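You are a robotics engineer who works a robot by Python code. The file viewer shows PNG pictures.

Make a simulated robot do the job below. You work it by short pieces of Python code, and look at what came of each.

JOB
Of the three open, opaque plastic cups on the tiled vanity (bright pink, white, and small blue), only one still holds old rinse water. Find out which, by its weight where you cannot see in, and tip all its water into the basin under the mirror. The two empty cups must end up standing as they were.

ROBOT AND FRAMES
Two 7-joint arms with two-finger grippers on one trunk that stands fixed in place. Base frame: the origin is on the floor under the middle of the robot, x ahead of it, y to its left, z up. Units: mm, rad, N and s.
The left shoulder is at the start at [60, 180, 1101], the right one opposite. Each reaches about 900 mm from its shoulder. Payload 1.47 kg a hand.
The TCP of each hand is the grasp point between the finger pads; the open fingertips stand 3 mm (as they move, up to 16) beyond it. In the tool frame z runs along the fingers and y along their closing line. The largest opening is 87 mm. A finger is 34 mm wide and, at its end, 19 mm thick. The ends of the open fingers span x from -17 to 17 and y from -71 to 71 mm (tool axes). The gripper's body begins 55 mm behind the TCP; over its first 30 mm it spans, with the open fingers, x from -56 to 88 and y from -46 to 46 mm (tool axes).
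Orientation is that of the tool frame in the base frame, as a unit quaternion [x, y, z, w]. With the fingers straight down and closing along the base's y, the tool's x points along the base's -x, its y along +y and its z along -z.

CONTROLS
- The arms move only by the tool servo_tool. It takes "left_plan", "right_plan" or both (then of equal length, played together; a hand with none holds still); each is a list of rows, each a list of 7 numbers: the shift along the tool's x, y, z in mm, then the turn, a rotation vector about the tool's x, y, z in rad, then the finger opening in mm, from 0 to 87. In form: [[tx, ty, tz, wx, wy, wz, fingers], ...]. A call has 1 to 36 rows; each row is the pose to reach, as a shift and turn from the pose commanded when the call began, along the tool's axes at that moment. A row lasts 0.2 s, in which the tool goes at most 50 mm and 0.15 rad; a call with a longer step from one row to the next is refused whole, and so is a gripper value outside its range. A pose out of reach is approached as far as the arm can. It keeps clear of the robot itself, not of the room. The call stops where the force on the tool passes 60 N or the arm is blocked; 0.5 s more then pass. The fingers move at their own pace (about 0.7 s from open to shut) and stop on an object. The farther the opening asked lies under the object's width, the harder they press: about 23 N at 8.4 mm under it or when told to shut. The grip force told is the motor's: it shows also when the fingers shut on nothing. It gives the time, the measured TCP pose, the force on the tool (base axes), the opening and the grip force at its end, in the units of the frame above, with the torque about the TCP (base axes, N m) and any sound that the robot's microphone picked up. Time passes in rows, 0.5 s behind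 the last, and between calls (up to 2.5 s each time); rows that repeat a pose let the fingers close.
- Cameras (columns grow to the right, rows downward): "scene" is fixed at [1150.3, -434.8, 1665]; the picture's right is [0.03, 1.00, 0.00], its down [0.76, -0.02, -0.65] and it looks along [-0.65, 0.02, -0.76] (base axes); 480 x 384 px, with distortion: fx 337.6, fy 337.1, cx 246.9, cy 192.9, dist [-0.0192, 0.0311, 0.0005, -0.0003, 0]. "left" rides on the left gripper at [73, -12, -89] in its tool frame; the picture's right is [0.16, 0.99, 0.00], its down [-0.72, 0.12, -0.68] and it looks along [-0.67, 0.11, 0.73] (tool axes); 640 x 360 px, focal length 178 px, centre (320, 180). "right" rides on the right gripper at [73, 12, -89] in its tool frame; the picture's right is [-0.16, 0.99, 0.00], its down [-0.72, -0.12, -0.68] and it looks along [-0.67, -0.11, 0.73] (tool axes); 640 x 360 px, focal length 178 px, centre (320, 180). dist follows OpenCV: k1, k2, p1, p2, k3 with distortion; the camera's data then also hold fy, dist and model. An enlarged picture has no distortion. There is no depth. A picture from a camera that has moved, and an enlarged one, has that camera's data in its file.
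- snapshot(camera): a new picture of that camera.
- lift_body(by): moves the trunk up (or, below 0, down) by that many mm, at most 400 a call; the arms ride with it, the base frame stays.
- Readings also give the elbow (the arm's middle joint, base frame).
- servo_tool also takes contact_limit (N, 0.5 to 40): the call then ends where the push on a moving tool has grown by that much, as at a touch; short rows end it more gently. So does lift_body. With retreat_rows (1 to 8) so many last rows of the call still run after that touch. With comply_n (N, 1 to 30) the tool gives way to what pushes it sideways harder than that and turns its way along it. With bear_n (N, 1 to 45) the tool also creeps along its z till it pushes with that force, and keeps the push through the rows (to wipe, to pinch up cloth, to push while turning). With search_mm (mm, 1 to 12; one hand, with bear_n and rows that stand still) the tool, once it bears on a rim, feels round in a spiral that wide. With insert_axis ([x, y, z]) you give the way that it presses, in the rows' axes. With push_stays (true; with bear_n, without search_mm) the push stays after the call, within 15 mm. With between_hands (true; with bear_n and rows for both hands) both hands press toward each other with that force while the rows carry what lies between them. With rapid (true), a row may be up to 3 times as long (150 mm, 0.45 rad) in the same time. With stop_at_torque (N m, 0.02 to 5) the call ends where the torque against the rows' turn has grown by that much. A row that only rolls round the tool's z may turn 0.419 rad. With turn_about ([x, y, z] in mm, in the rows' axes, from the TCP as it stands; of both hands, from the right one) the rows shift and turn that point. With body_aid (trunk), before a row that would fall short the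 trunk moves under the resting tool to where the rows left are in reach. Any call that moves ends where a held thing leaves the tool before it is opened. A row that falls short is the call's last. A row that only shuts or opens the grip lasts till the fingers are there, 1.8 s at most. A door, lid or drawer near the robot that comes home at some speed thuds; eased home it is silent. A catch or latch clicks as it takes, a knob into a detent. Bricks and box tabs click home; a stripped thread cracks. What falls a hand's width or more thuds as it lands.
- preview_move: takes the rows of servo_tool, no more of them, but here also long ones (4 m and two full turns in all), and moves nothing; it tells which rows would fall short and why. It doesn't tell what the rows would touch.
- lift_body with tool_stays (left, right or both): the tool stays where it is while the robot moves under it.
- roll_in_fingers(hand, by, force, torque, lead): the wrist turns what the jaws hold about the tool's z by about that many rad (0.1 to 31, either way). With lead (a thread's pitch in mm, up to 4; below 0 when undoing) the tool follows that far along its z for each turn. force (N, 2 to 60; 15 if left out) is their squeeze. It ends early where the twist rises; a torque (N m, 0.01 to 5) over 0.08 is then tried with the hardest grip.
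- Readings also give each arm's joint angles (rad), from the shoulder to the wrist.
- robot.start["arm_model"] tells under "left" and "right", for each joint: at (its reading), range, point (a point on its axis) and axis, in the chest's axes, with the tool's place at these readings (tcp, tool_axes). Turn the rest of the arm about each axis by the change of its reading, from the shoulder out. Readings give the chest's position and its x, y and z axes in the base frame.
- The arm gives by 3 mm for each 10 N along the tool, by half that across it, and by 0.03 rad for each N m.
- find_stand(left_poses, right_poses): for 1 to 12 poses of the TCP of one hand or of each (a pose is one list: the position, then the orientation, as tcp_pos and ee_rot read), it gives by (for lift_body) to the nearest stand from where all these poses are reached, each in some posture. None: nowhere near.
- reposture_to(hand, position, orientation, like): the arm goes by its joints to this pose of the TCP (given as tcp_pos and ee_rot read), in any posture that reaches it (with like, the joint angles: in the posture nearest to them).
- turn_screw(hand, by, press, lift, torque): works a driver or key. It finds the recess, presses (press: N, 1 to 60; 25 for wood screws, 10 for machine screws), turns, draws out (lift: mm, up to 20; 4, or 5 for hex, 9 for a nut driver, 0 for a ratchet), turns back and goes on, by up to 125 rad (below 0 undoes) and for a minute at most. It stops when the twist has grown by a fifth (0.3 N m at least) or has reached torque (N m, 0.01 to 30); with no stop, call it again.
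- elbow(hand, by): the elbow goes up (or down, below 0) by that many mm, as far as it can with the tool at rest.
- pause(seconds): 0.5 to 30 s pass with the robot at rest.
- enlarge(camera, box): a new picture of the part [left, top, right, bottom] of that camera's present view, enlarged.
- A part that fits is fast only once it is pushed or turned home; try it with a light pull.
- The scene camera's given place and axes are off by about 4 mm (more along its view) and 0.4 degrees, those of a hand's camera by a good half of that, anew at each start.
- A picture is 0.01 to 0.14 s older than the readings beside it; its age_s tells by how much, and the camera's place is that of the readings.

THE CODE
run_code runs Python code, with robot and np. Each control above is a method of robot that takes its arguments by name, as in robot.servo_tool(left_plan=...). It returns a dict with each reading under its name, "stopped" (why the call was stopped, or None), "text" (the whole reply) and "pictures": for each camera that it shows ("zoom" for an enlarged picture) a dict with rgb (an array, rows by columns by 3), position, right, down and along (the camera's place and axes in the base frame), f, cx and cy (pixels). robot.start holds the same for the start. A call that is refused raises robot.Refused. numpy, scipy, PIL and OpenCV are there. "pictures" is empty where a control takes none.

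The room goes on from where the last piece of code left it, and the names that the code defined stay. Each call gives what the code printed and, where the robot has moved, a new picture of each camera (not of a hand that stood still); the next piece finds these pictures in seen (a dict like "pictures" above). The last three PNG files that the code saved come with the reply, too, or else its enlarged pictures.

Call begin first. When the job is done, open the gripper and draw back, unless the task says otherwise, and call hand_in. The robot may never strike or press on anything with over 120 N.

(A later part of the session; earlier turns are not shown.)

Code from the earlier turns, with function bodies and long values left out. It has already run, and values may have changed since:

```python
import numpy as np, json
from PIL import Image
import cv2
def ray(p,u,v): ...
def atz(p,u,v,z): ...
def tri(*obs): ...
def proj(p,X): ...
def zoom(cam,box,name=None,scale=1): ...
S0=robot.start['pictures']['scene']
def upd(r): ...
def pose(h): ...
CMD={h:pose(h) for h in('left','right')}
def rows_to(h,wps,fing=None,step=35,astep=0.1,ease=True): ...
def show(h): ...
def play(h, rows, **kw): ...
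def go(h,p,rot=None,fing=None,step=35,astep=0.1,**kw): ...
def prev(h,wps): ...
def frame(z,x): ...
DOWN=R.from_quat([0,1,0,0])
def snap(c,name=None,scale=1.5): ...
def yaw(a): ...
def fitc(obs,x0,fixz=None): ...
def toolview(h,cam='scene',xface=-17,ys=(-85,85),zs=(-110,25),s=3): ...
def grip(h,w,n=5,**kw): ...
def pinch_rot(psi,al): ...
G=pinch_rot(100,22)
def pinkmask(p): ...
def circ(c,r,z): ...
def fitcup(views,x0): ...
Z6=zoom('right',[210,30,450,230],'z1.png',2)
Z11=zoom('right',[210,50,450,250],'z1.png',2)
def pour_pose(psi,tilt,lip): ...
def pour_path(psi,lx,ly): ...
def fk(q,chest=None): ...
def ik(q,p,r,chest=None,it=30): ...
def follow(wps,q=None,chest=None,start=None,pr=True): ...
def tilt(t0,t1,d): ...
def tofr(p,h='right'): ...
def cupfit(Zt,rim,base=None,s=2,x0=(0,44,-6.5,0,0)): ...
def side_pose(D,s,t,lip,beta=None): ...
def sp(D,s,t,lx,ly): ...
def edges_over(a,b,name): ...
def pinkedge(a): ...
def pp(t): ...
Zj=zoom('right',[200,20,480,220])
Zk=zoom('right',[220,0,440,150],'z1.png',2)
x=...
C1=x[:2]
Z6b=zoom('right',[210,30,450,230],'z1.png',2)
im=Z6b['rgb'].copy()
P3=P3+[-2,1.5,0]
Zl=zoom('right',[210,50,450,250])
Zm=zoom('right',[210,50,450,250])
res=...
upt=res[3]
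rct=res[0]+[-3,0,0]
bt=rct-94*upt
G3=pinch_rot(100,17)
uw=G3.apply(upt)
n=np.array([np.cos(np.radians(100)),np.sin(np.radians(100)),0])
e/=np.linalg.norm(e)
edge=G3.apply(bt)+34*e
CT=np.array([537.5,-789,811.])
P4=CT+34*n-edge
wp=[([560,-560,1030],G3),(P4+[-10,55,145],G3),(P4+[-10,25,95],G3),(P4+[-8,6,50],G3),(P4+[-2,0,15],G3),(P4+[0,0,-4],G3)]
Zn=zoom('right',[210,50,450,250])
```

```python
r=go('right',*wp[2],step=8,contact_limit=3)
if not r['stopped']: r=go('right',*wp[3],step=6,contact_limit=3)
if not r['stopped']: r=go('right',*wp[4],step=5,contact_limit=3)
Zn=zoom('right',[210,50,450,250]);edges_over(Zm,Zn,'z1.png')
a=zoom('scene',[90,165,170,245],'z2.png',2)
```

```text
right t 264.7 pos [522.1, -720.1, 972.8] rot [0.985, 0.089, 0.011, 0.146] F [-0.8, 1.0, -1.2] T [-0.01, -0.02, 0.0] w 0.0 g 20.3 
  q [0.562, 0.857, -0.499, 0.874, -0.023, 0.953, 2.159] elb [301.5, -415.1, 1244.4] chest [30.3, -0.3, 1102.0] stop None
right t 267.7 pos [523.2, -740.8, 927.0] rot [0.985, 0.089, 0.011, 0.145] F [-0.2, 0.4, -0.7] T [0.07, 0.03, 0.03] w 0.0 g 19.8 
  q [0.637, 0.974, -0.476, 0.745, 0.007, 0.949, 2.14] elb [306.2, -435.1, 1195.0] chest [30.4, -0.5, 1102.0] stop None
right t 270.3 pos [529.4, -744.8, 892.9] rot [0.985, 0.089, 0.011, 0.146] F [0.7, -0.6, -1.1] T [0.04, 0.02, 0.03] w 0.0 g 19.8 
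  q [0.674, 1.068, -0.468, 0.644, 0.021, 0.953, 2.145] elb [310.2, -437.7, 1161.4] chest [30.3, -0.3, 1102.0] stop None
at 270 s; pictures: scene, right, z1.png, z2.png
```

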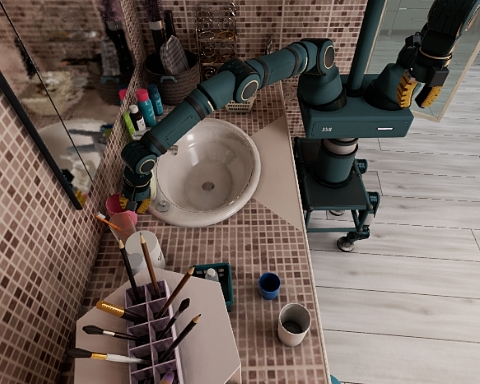

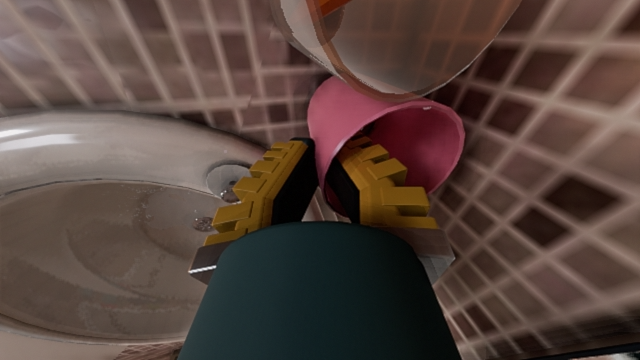

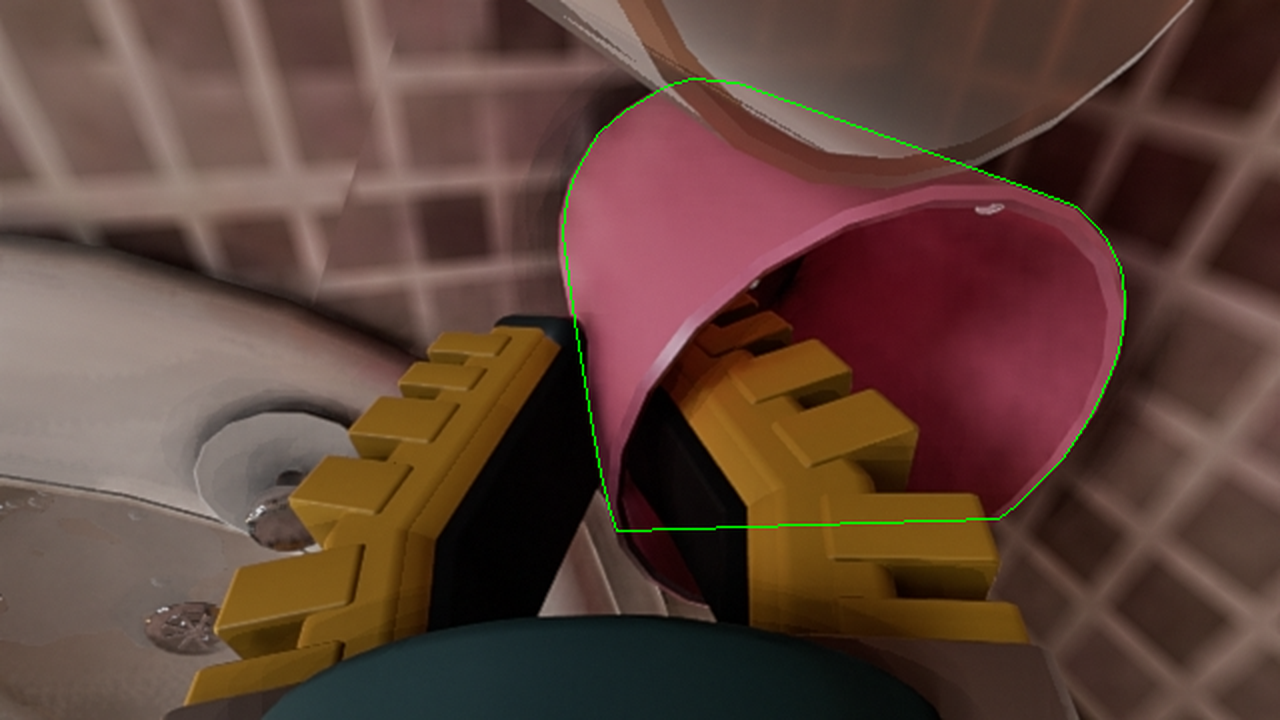

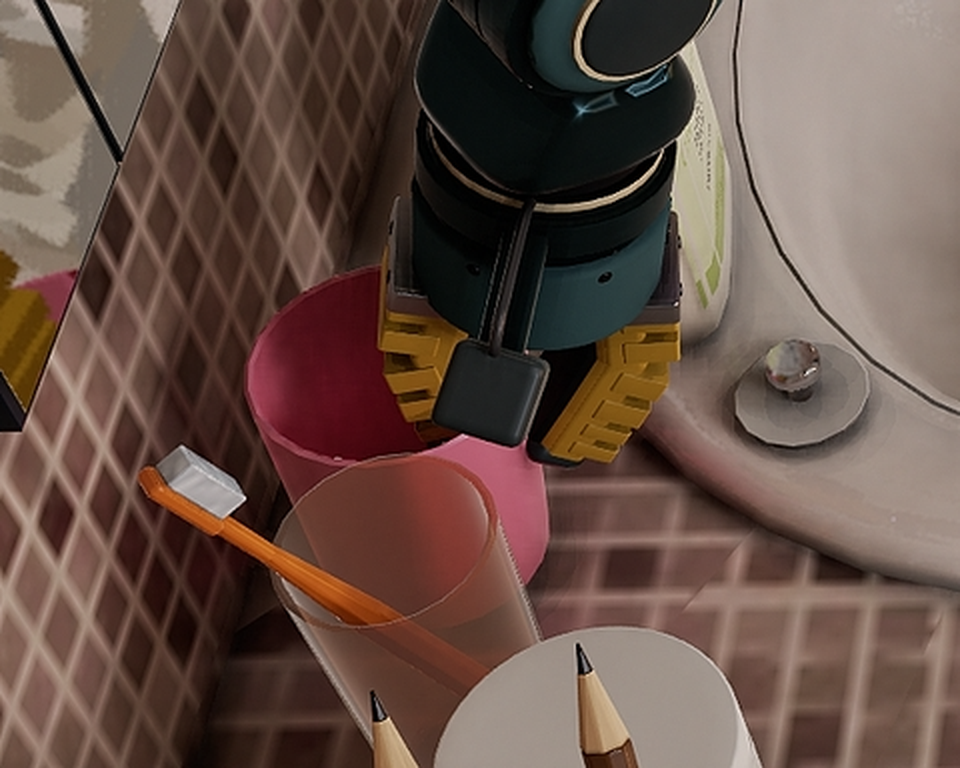

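```python
r=play('right',rows_to('right',[(P4+[-0.5,-2,-4],G3)],step=1.0,ease=False),contact_limit=2.5);show('right')
Zn=zoom('right',[210,50,450,250]);edges_over(Zm,Zn,'z1.png')
a=zoom('scene',[90,165,170,245],'z2.png',2)
```

```text
STOPPED stopped in row 13 (right hand): the force on the tool changed by as much as was asked; the commanded pose now lies on the row's line, as far along as the tool got
right t 273.5 pos [531.8, -747.0, 882.2] rot [0.985, 0.089, 0.012, 0.146] F [0.0, 0.7, -1.0] T [0.03, -0.03, 0.01] w 0.0 g 19.8 
  q [0.686, 1.096, -0.466, 0.614, 0.024, 0.953, 2.147] elb [312.0, -440.6, 1151.1] chest [30.3, -0.2, 1102.0] stop stopped in row 13 (right hand): the force on the tool changed by as much as was asked; the commanded pose now lies on the row's line, as far along as the tool got
at 274 s; pictures: scene, right, z1.png, z2.png
```

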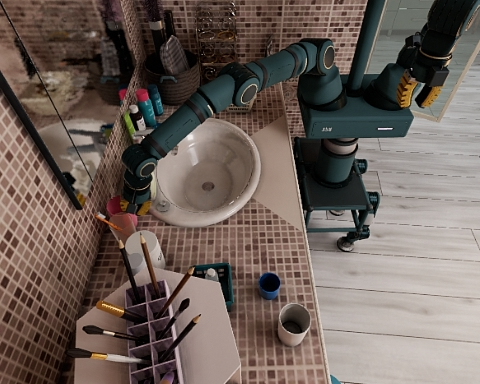

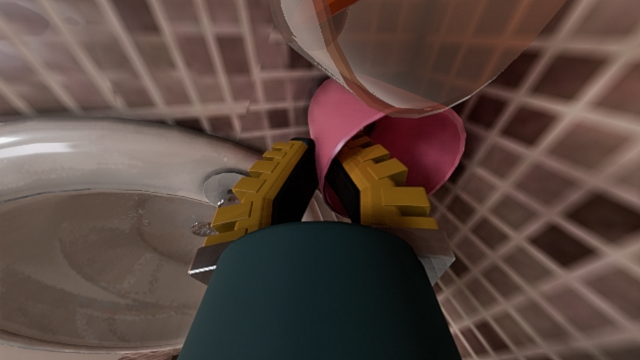

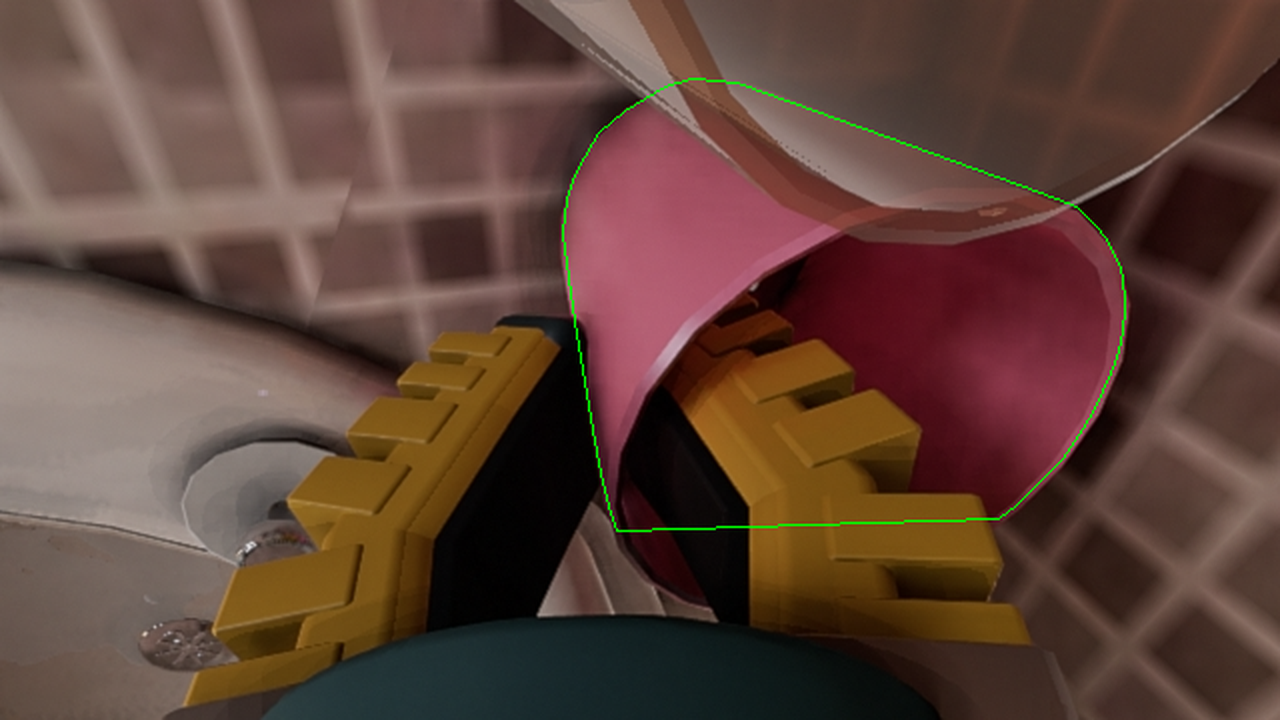

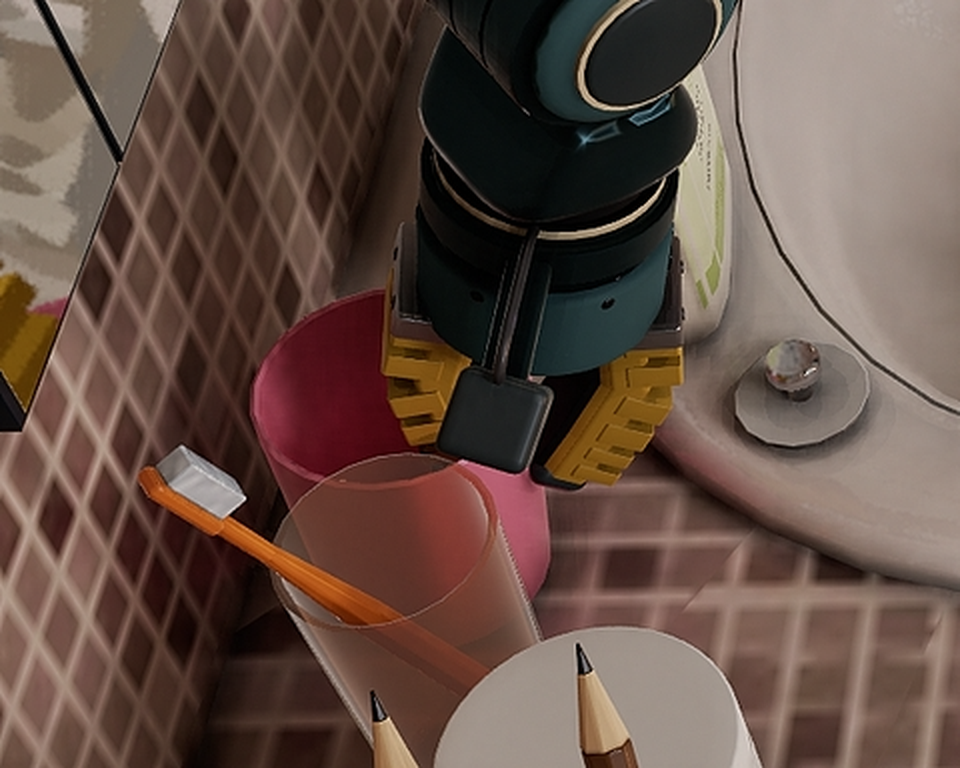

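```python
for w in (4,8,13,20): grip('right',w,4)
go('right',CMD['right'][0]+[0.5,-4,0],step=1.5,fing=32)
Zn=zoom('right',[210,50,450,250],'z1.png',2)
a=zoom('scene',[90,165,170,245],'z2.png',2)
```

```text
STOPPED stopped in row 3 (right hand): the held thing left the tool; the commanded pose is now the measured one
right t 280.2 pos [531.2, -751.8, 881.2] rot [0.985, 0.089, 0.011, 0.145] F [-0.3, 0.2, -0.2] T [0.01, 0.02, -0.02] w 33.4 g 4.5 
  q [0.7, 1.119, -0.463, 0.56, 0.028, 0.981, 2.143] elb [311.1, -443.1, 1141.5] chest [30.4, -0.4, 1102.0] stop None
at 280 s; pictures: scene, right, z1.png, z2.png
```

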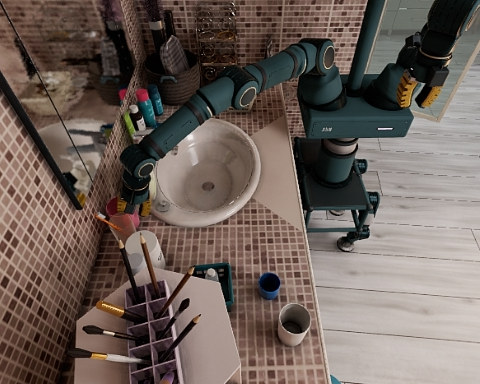

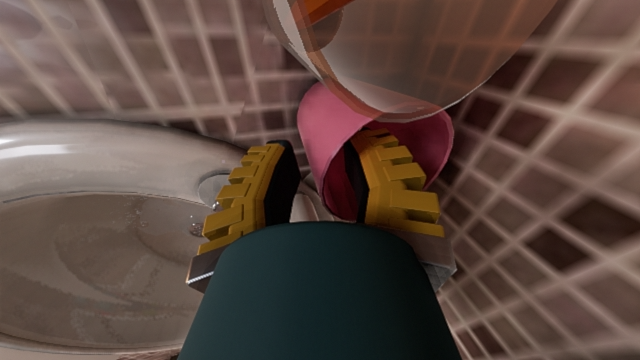

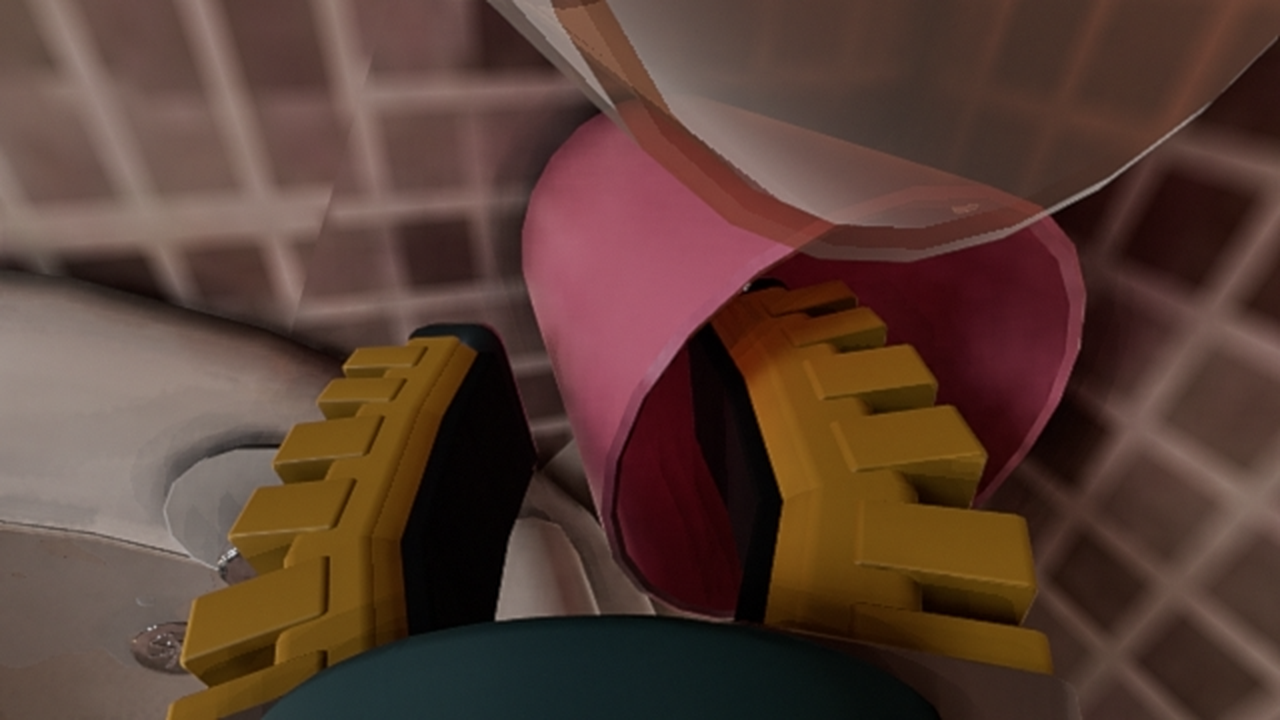

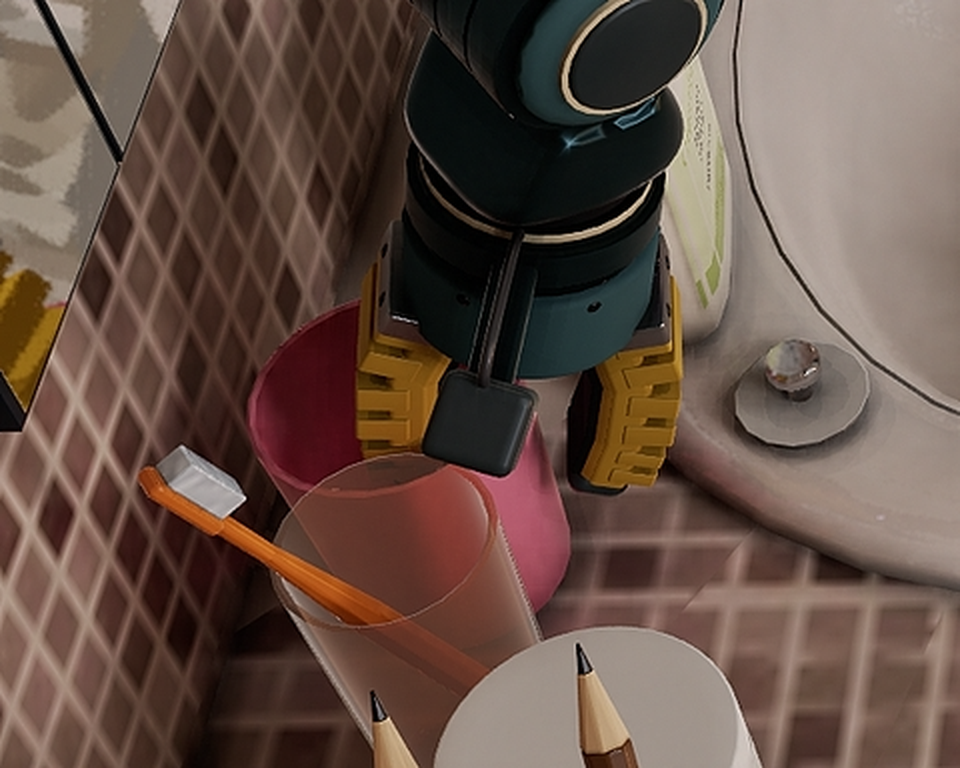

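```python
r=go('right',[531.5,-748,935],G3,step=6,contact_limit=3)
if not r['stopped']:
    go('right',[528,-715,1010],G3,step=15)
    go('right',[520,-660,1060],G,step=20)
    Zz=zoom('right',[280,10,430,130],'z1.png',2)
    go('right',[500,-560,1120],yaw(-95))
    go('right',[420,-500,1180],yaw(-20),fing=87)
    go('right',[200,-560,1186],DOWN,fing=87)
    grip('left',87)
    Sf=snap('scene')
    d=np.abs(cv2.GaussianBlur(Sf['rgb'],(3,3),0).astype(int)-cv2.GaussianBlur(S0['rgb'],(3,3),0).astype(int)).max(2)
    Image.fromarray(np.hstack([S0['rgb'],Sf['rgb'],np.dstack([np.clip(d*4,0,255).astype(np.uint8)]*3)])).save('z2.png')
    a=zoom('scene',[80,130,340,360],'z3.png',2)
```

```text
right t 283.4 pos [530.9, -747.6, 936.0] rot [0.985, 0.084, 0.012, 0.147] F [0.9, 0.5, -0.5] T [0.0, 0.01, -0.01] w 33.4 g 4.4 
  q [0.66, 1.019, -0.476, 0.62, 0.019, 1.026, 2.143] elb [307.1, -436.4, 1181.5] chest [30.3, -0.2, 1102.0] stop None
right t 285.7 pos [526.1, -715.1, 1010.9] rot [0.985, 0.084, 0.012, 0.147] F [-0.2, 1.0, 0.2] T [0.0, 0.02, -0.01] w 33.4 g 4.9 
  q [0.527, 0.82, -0.524, 0.85, -0.023, 1.019, 2.168] elb [300.4, -407.6, 1257.6] chest [30.2, -0.3, 1102.0] stop None
right t 287.2 pos [517.7, -660.3, 1061.0] rot [0.978, 0.083, 0.017, 0.191] F [0.1, 1.1, 0.2] T [0.03, 0.01, -0.01] w 33.4 g 4.6 
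  q [0.279, 0.618, -0.642, 1.196, -0.155, 0.869, 2.3] elb [280.1, -356.3, 1332.7] chest [30.1, -0.4, 1102.0] stop None
right t 291.7 pos [499.1, -558.2, 1120.7] rot [0.737, 0.675, -0.002, 0.001] F [0.3, -0.2, 0.5] T [0.0, 0.0, 0.0] w 33.4 g 4.6 
  q [0.387, 0.436, -0.29, 1.22, -0.166, 1.29, 1.049] elb [229.8, -364.7, 1369.8] chest [30.3, -0.3, 1102.0] stop None
right t 296.1 pos [419.2, -500.0, 1181.1] rot [0.173, 0.985, 0.001, 0.001] F [0.6, -0.3, 0.8] T [-0.02, 0.0, 0.05] w 87.2 g 0.0 
  q [0.41, 0.108, -0.127, 1.555, -0.293, 1.306, -0.136] elb [128.4, -334.1, 1426.9] chest [30.2, -0.3, 1102.0] stop None
right t 298.7 pos [200.3, -558.8, 1186.0] rot [0.001, 1.0, 0.001, -0.001] F [0.5, 0.0, 0.4] T [-0.01, 0.0, -0.02] w 87.2 g 0.1 
  q [0.627, -0.234, -0.356, 1.82, -0.284, 1.255, -0.934] elb [10.6, -284.2, 1450.6] chest [30.5, -0.3, 1101.5] stop None
at 301 s; pictures: scene, right, left, z1.png, z2.png, z3.png
```

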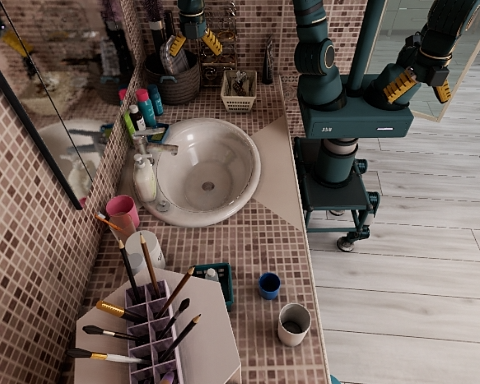

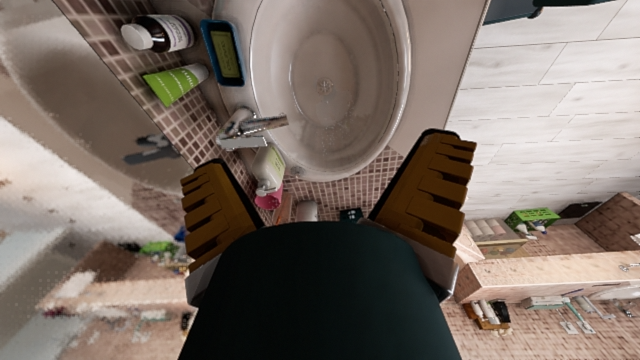

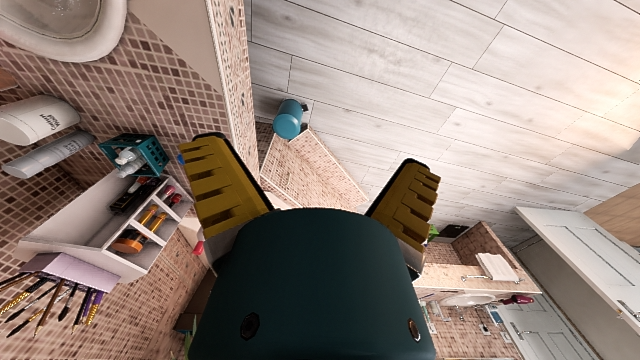

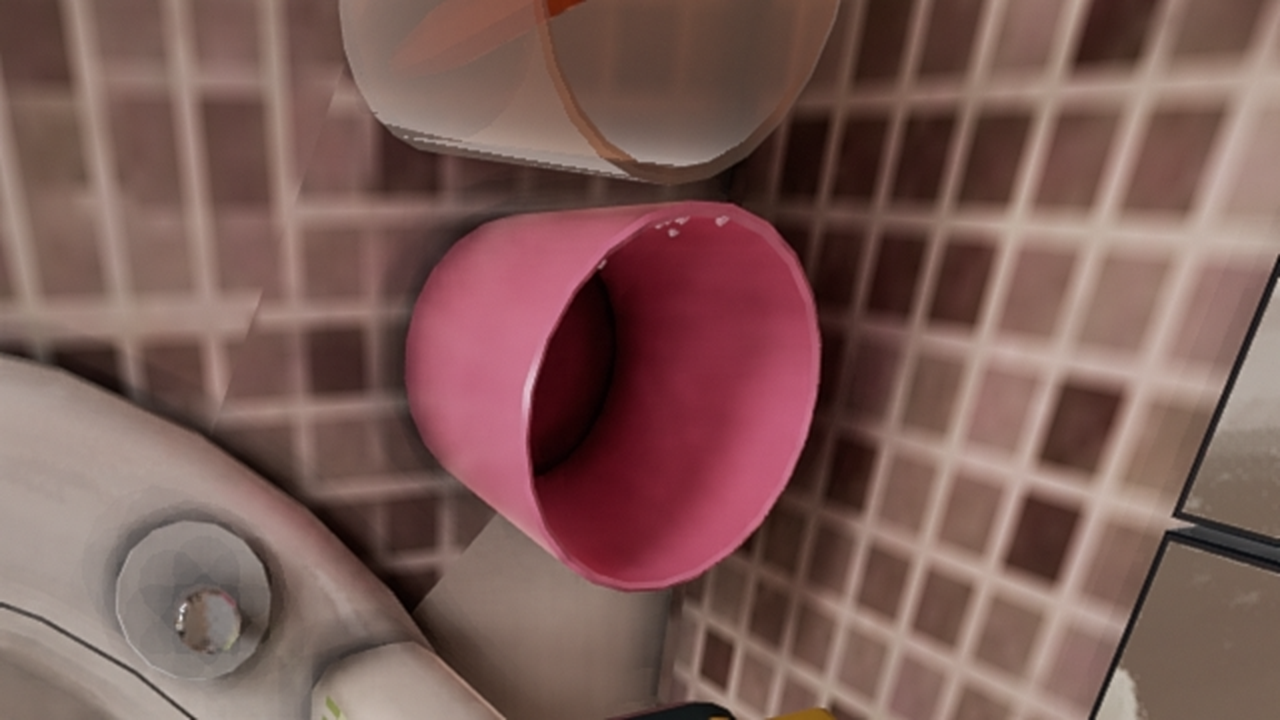

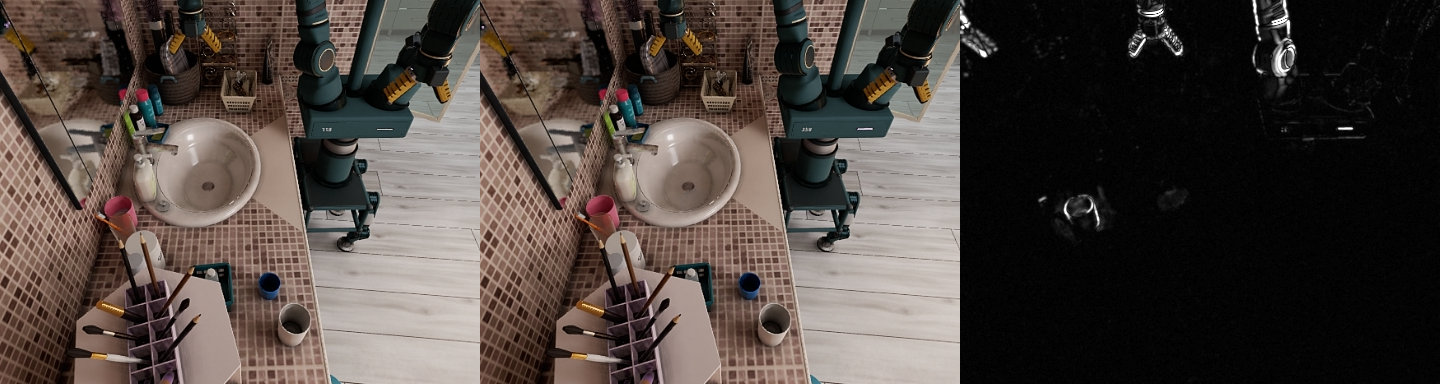

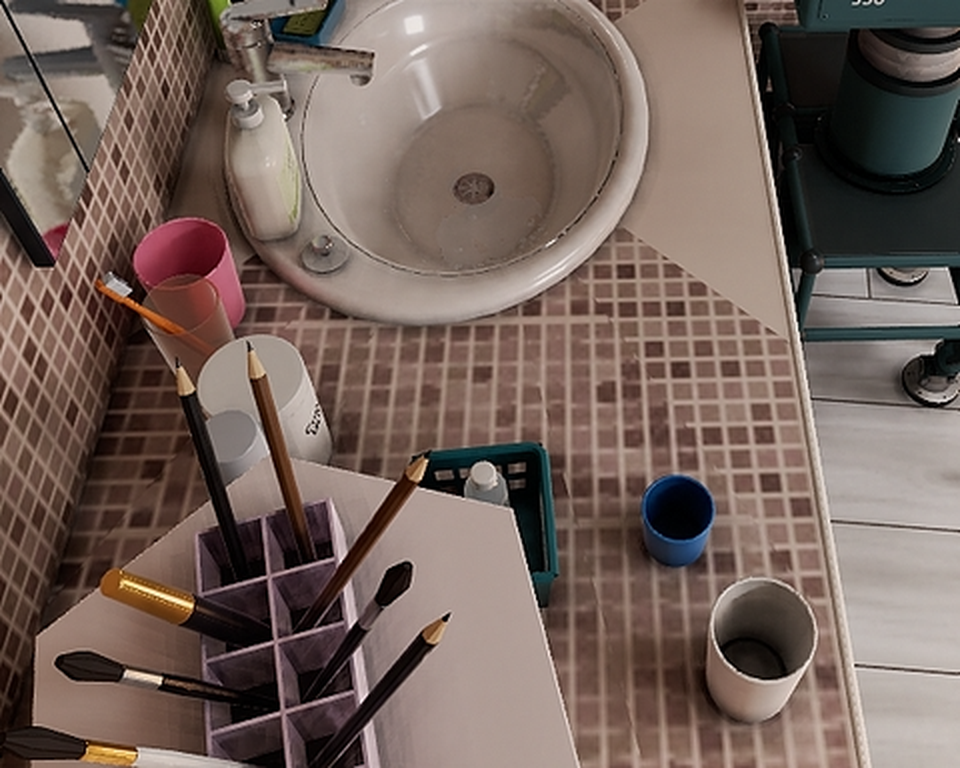

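Request:
hand_in()

```text
Handed in.
```

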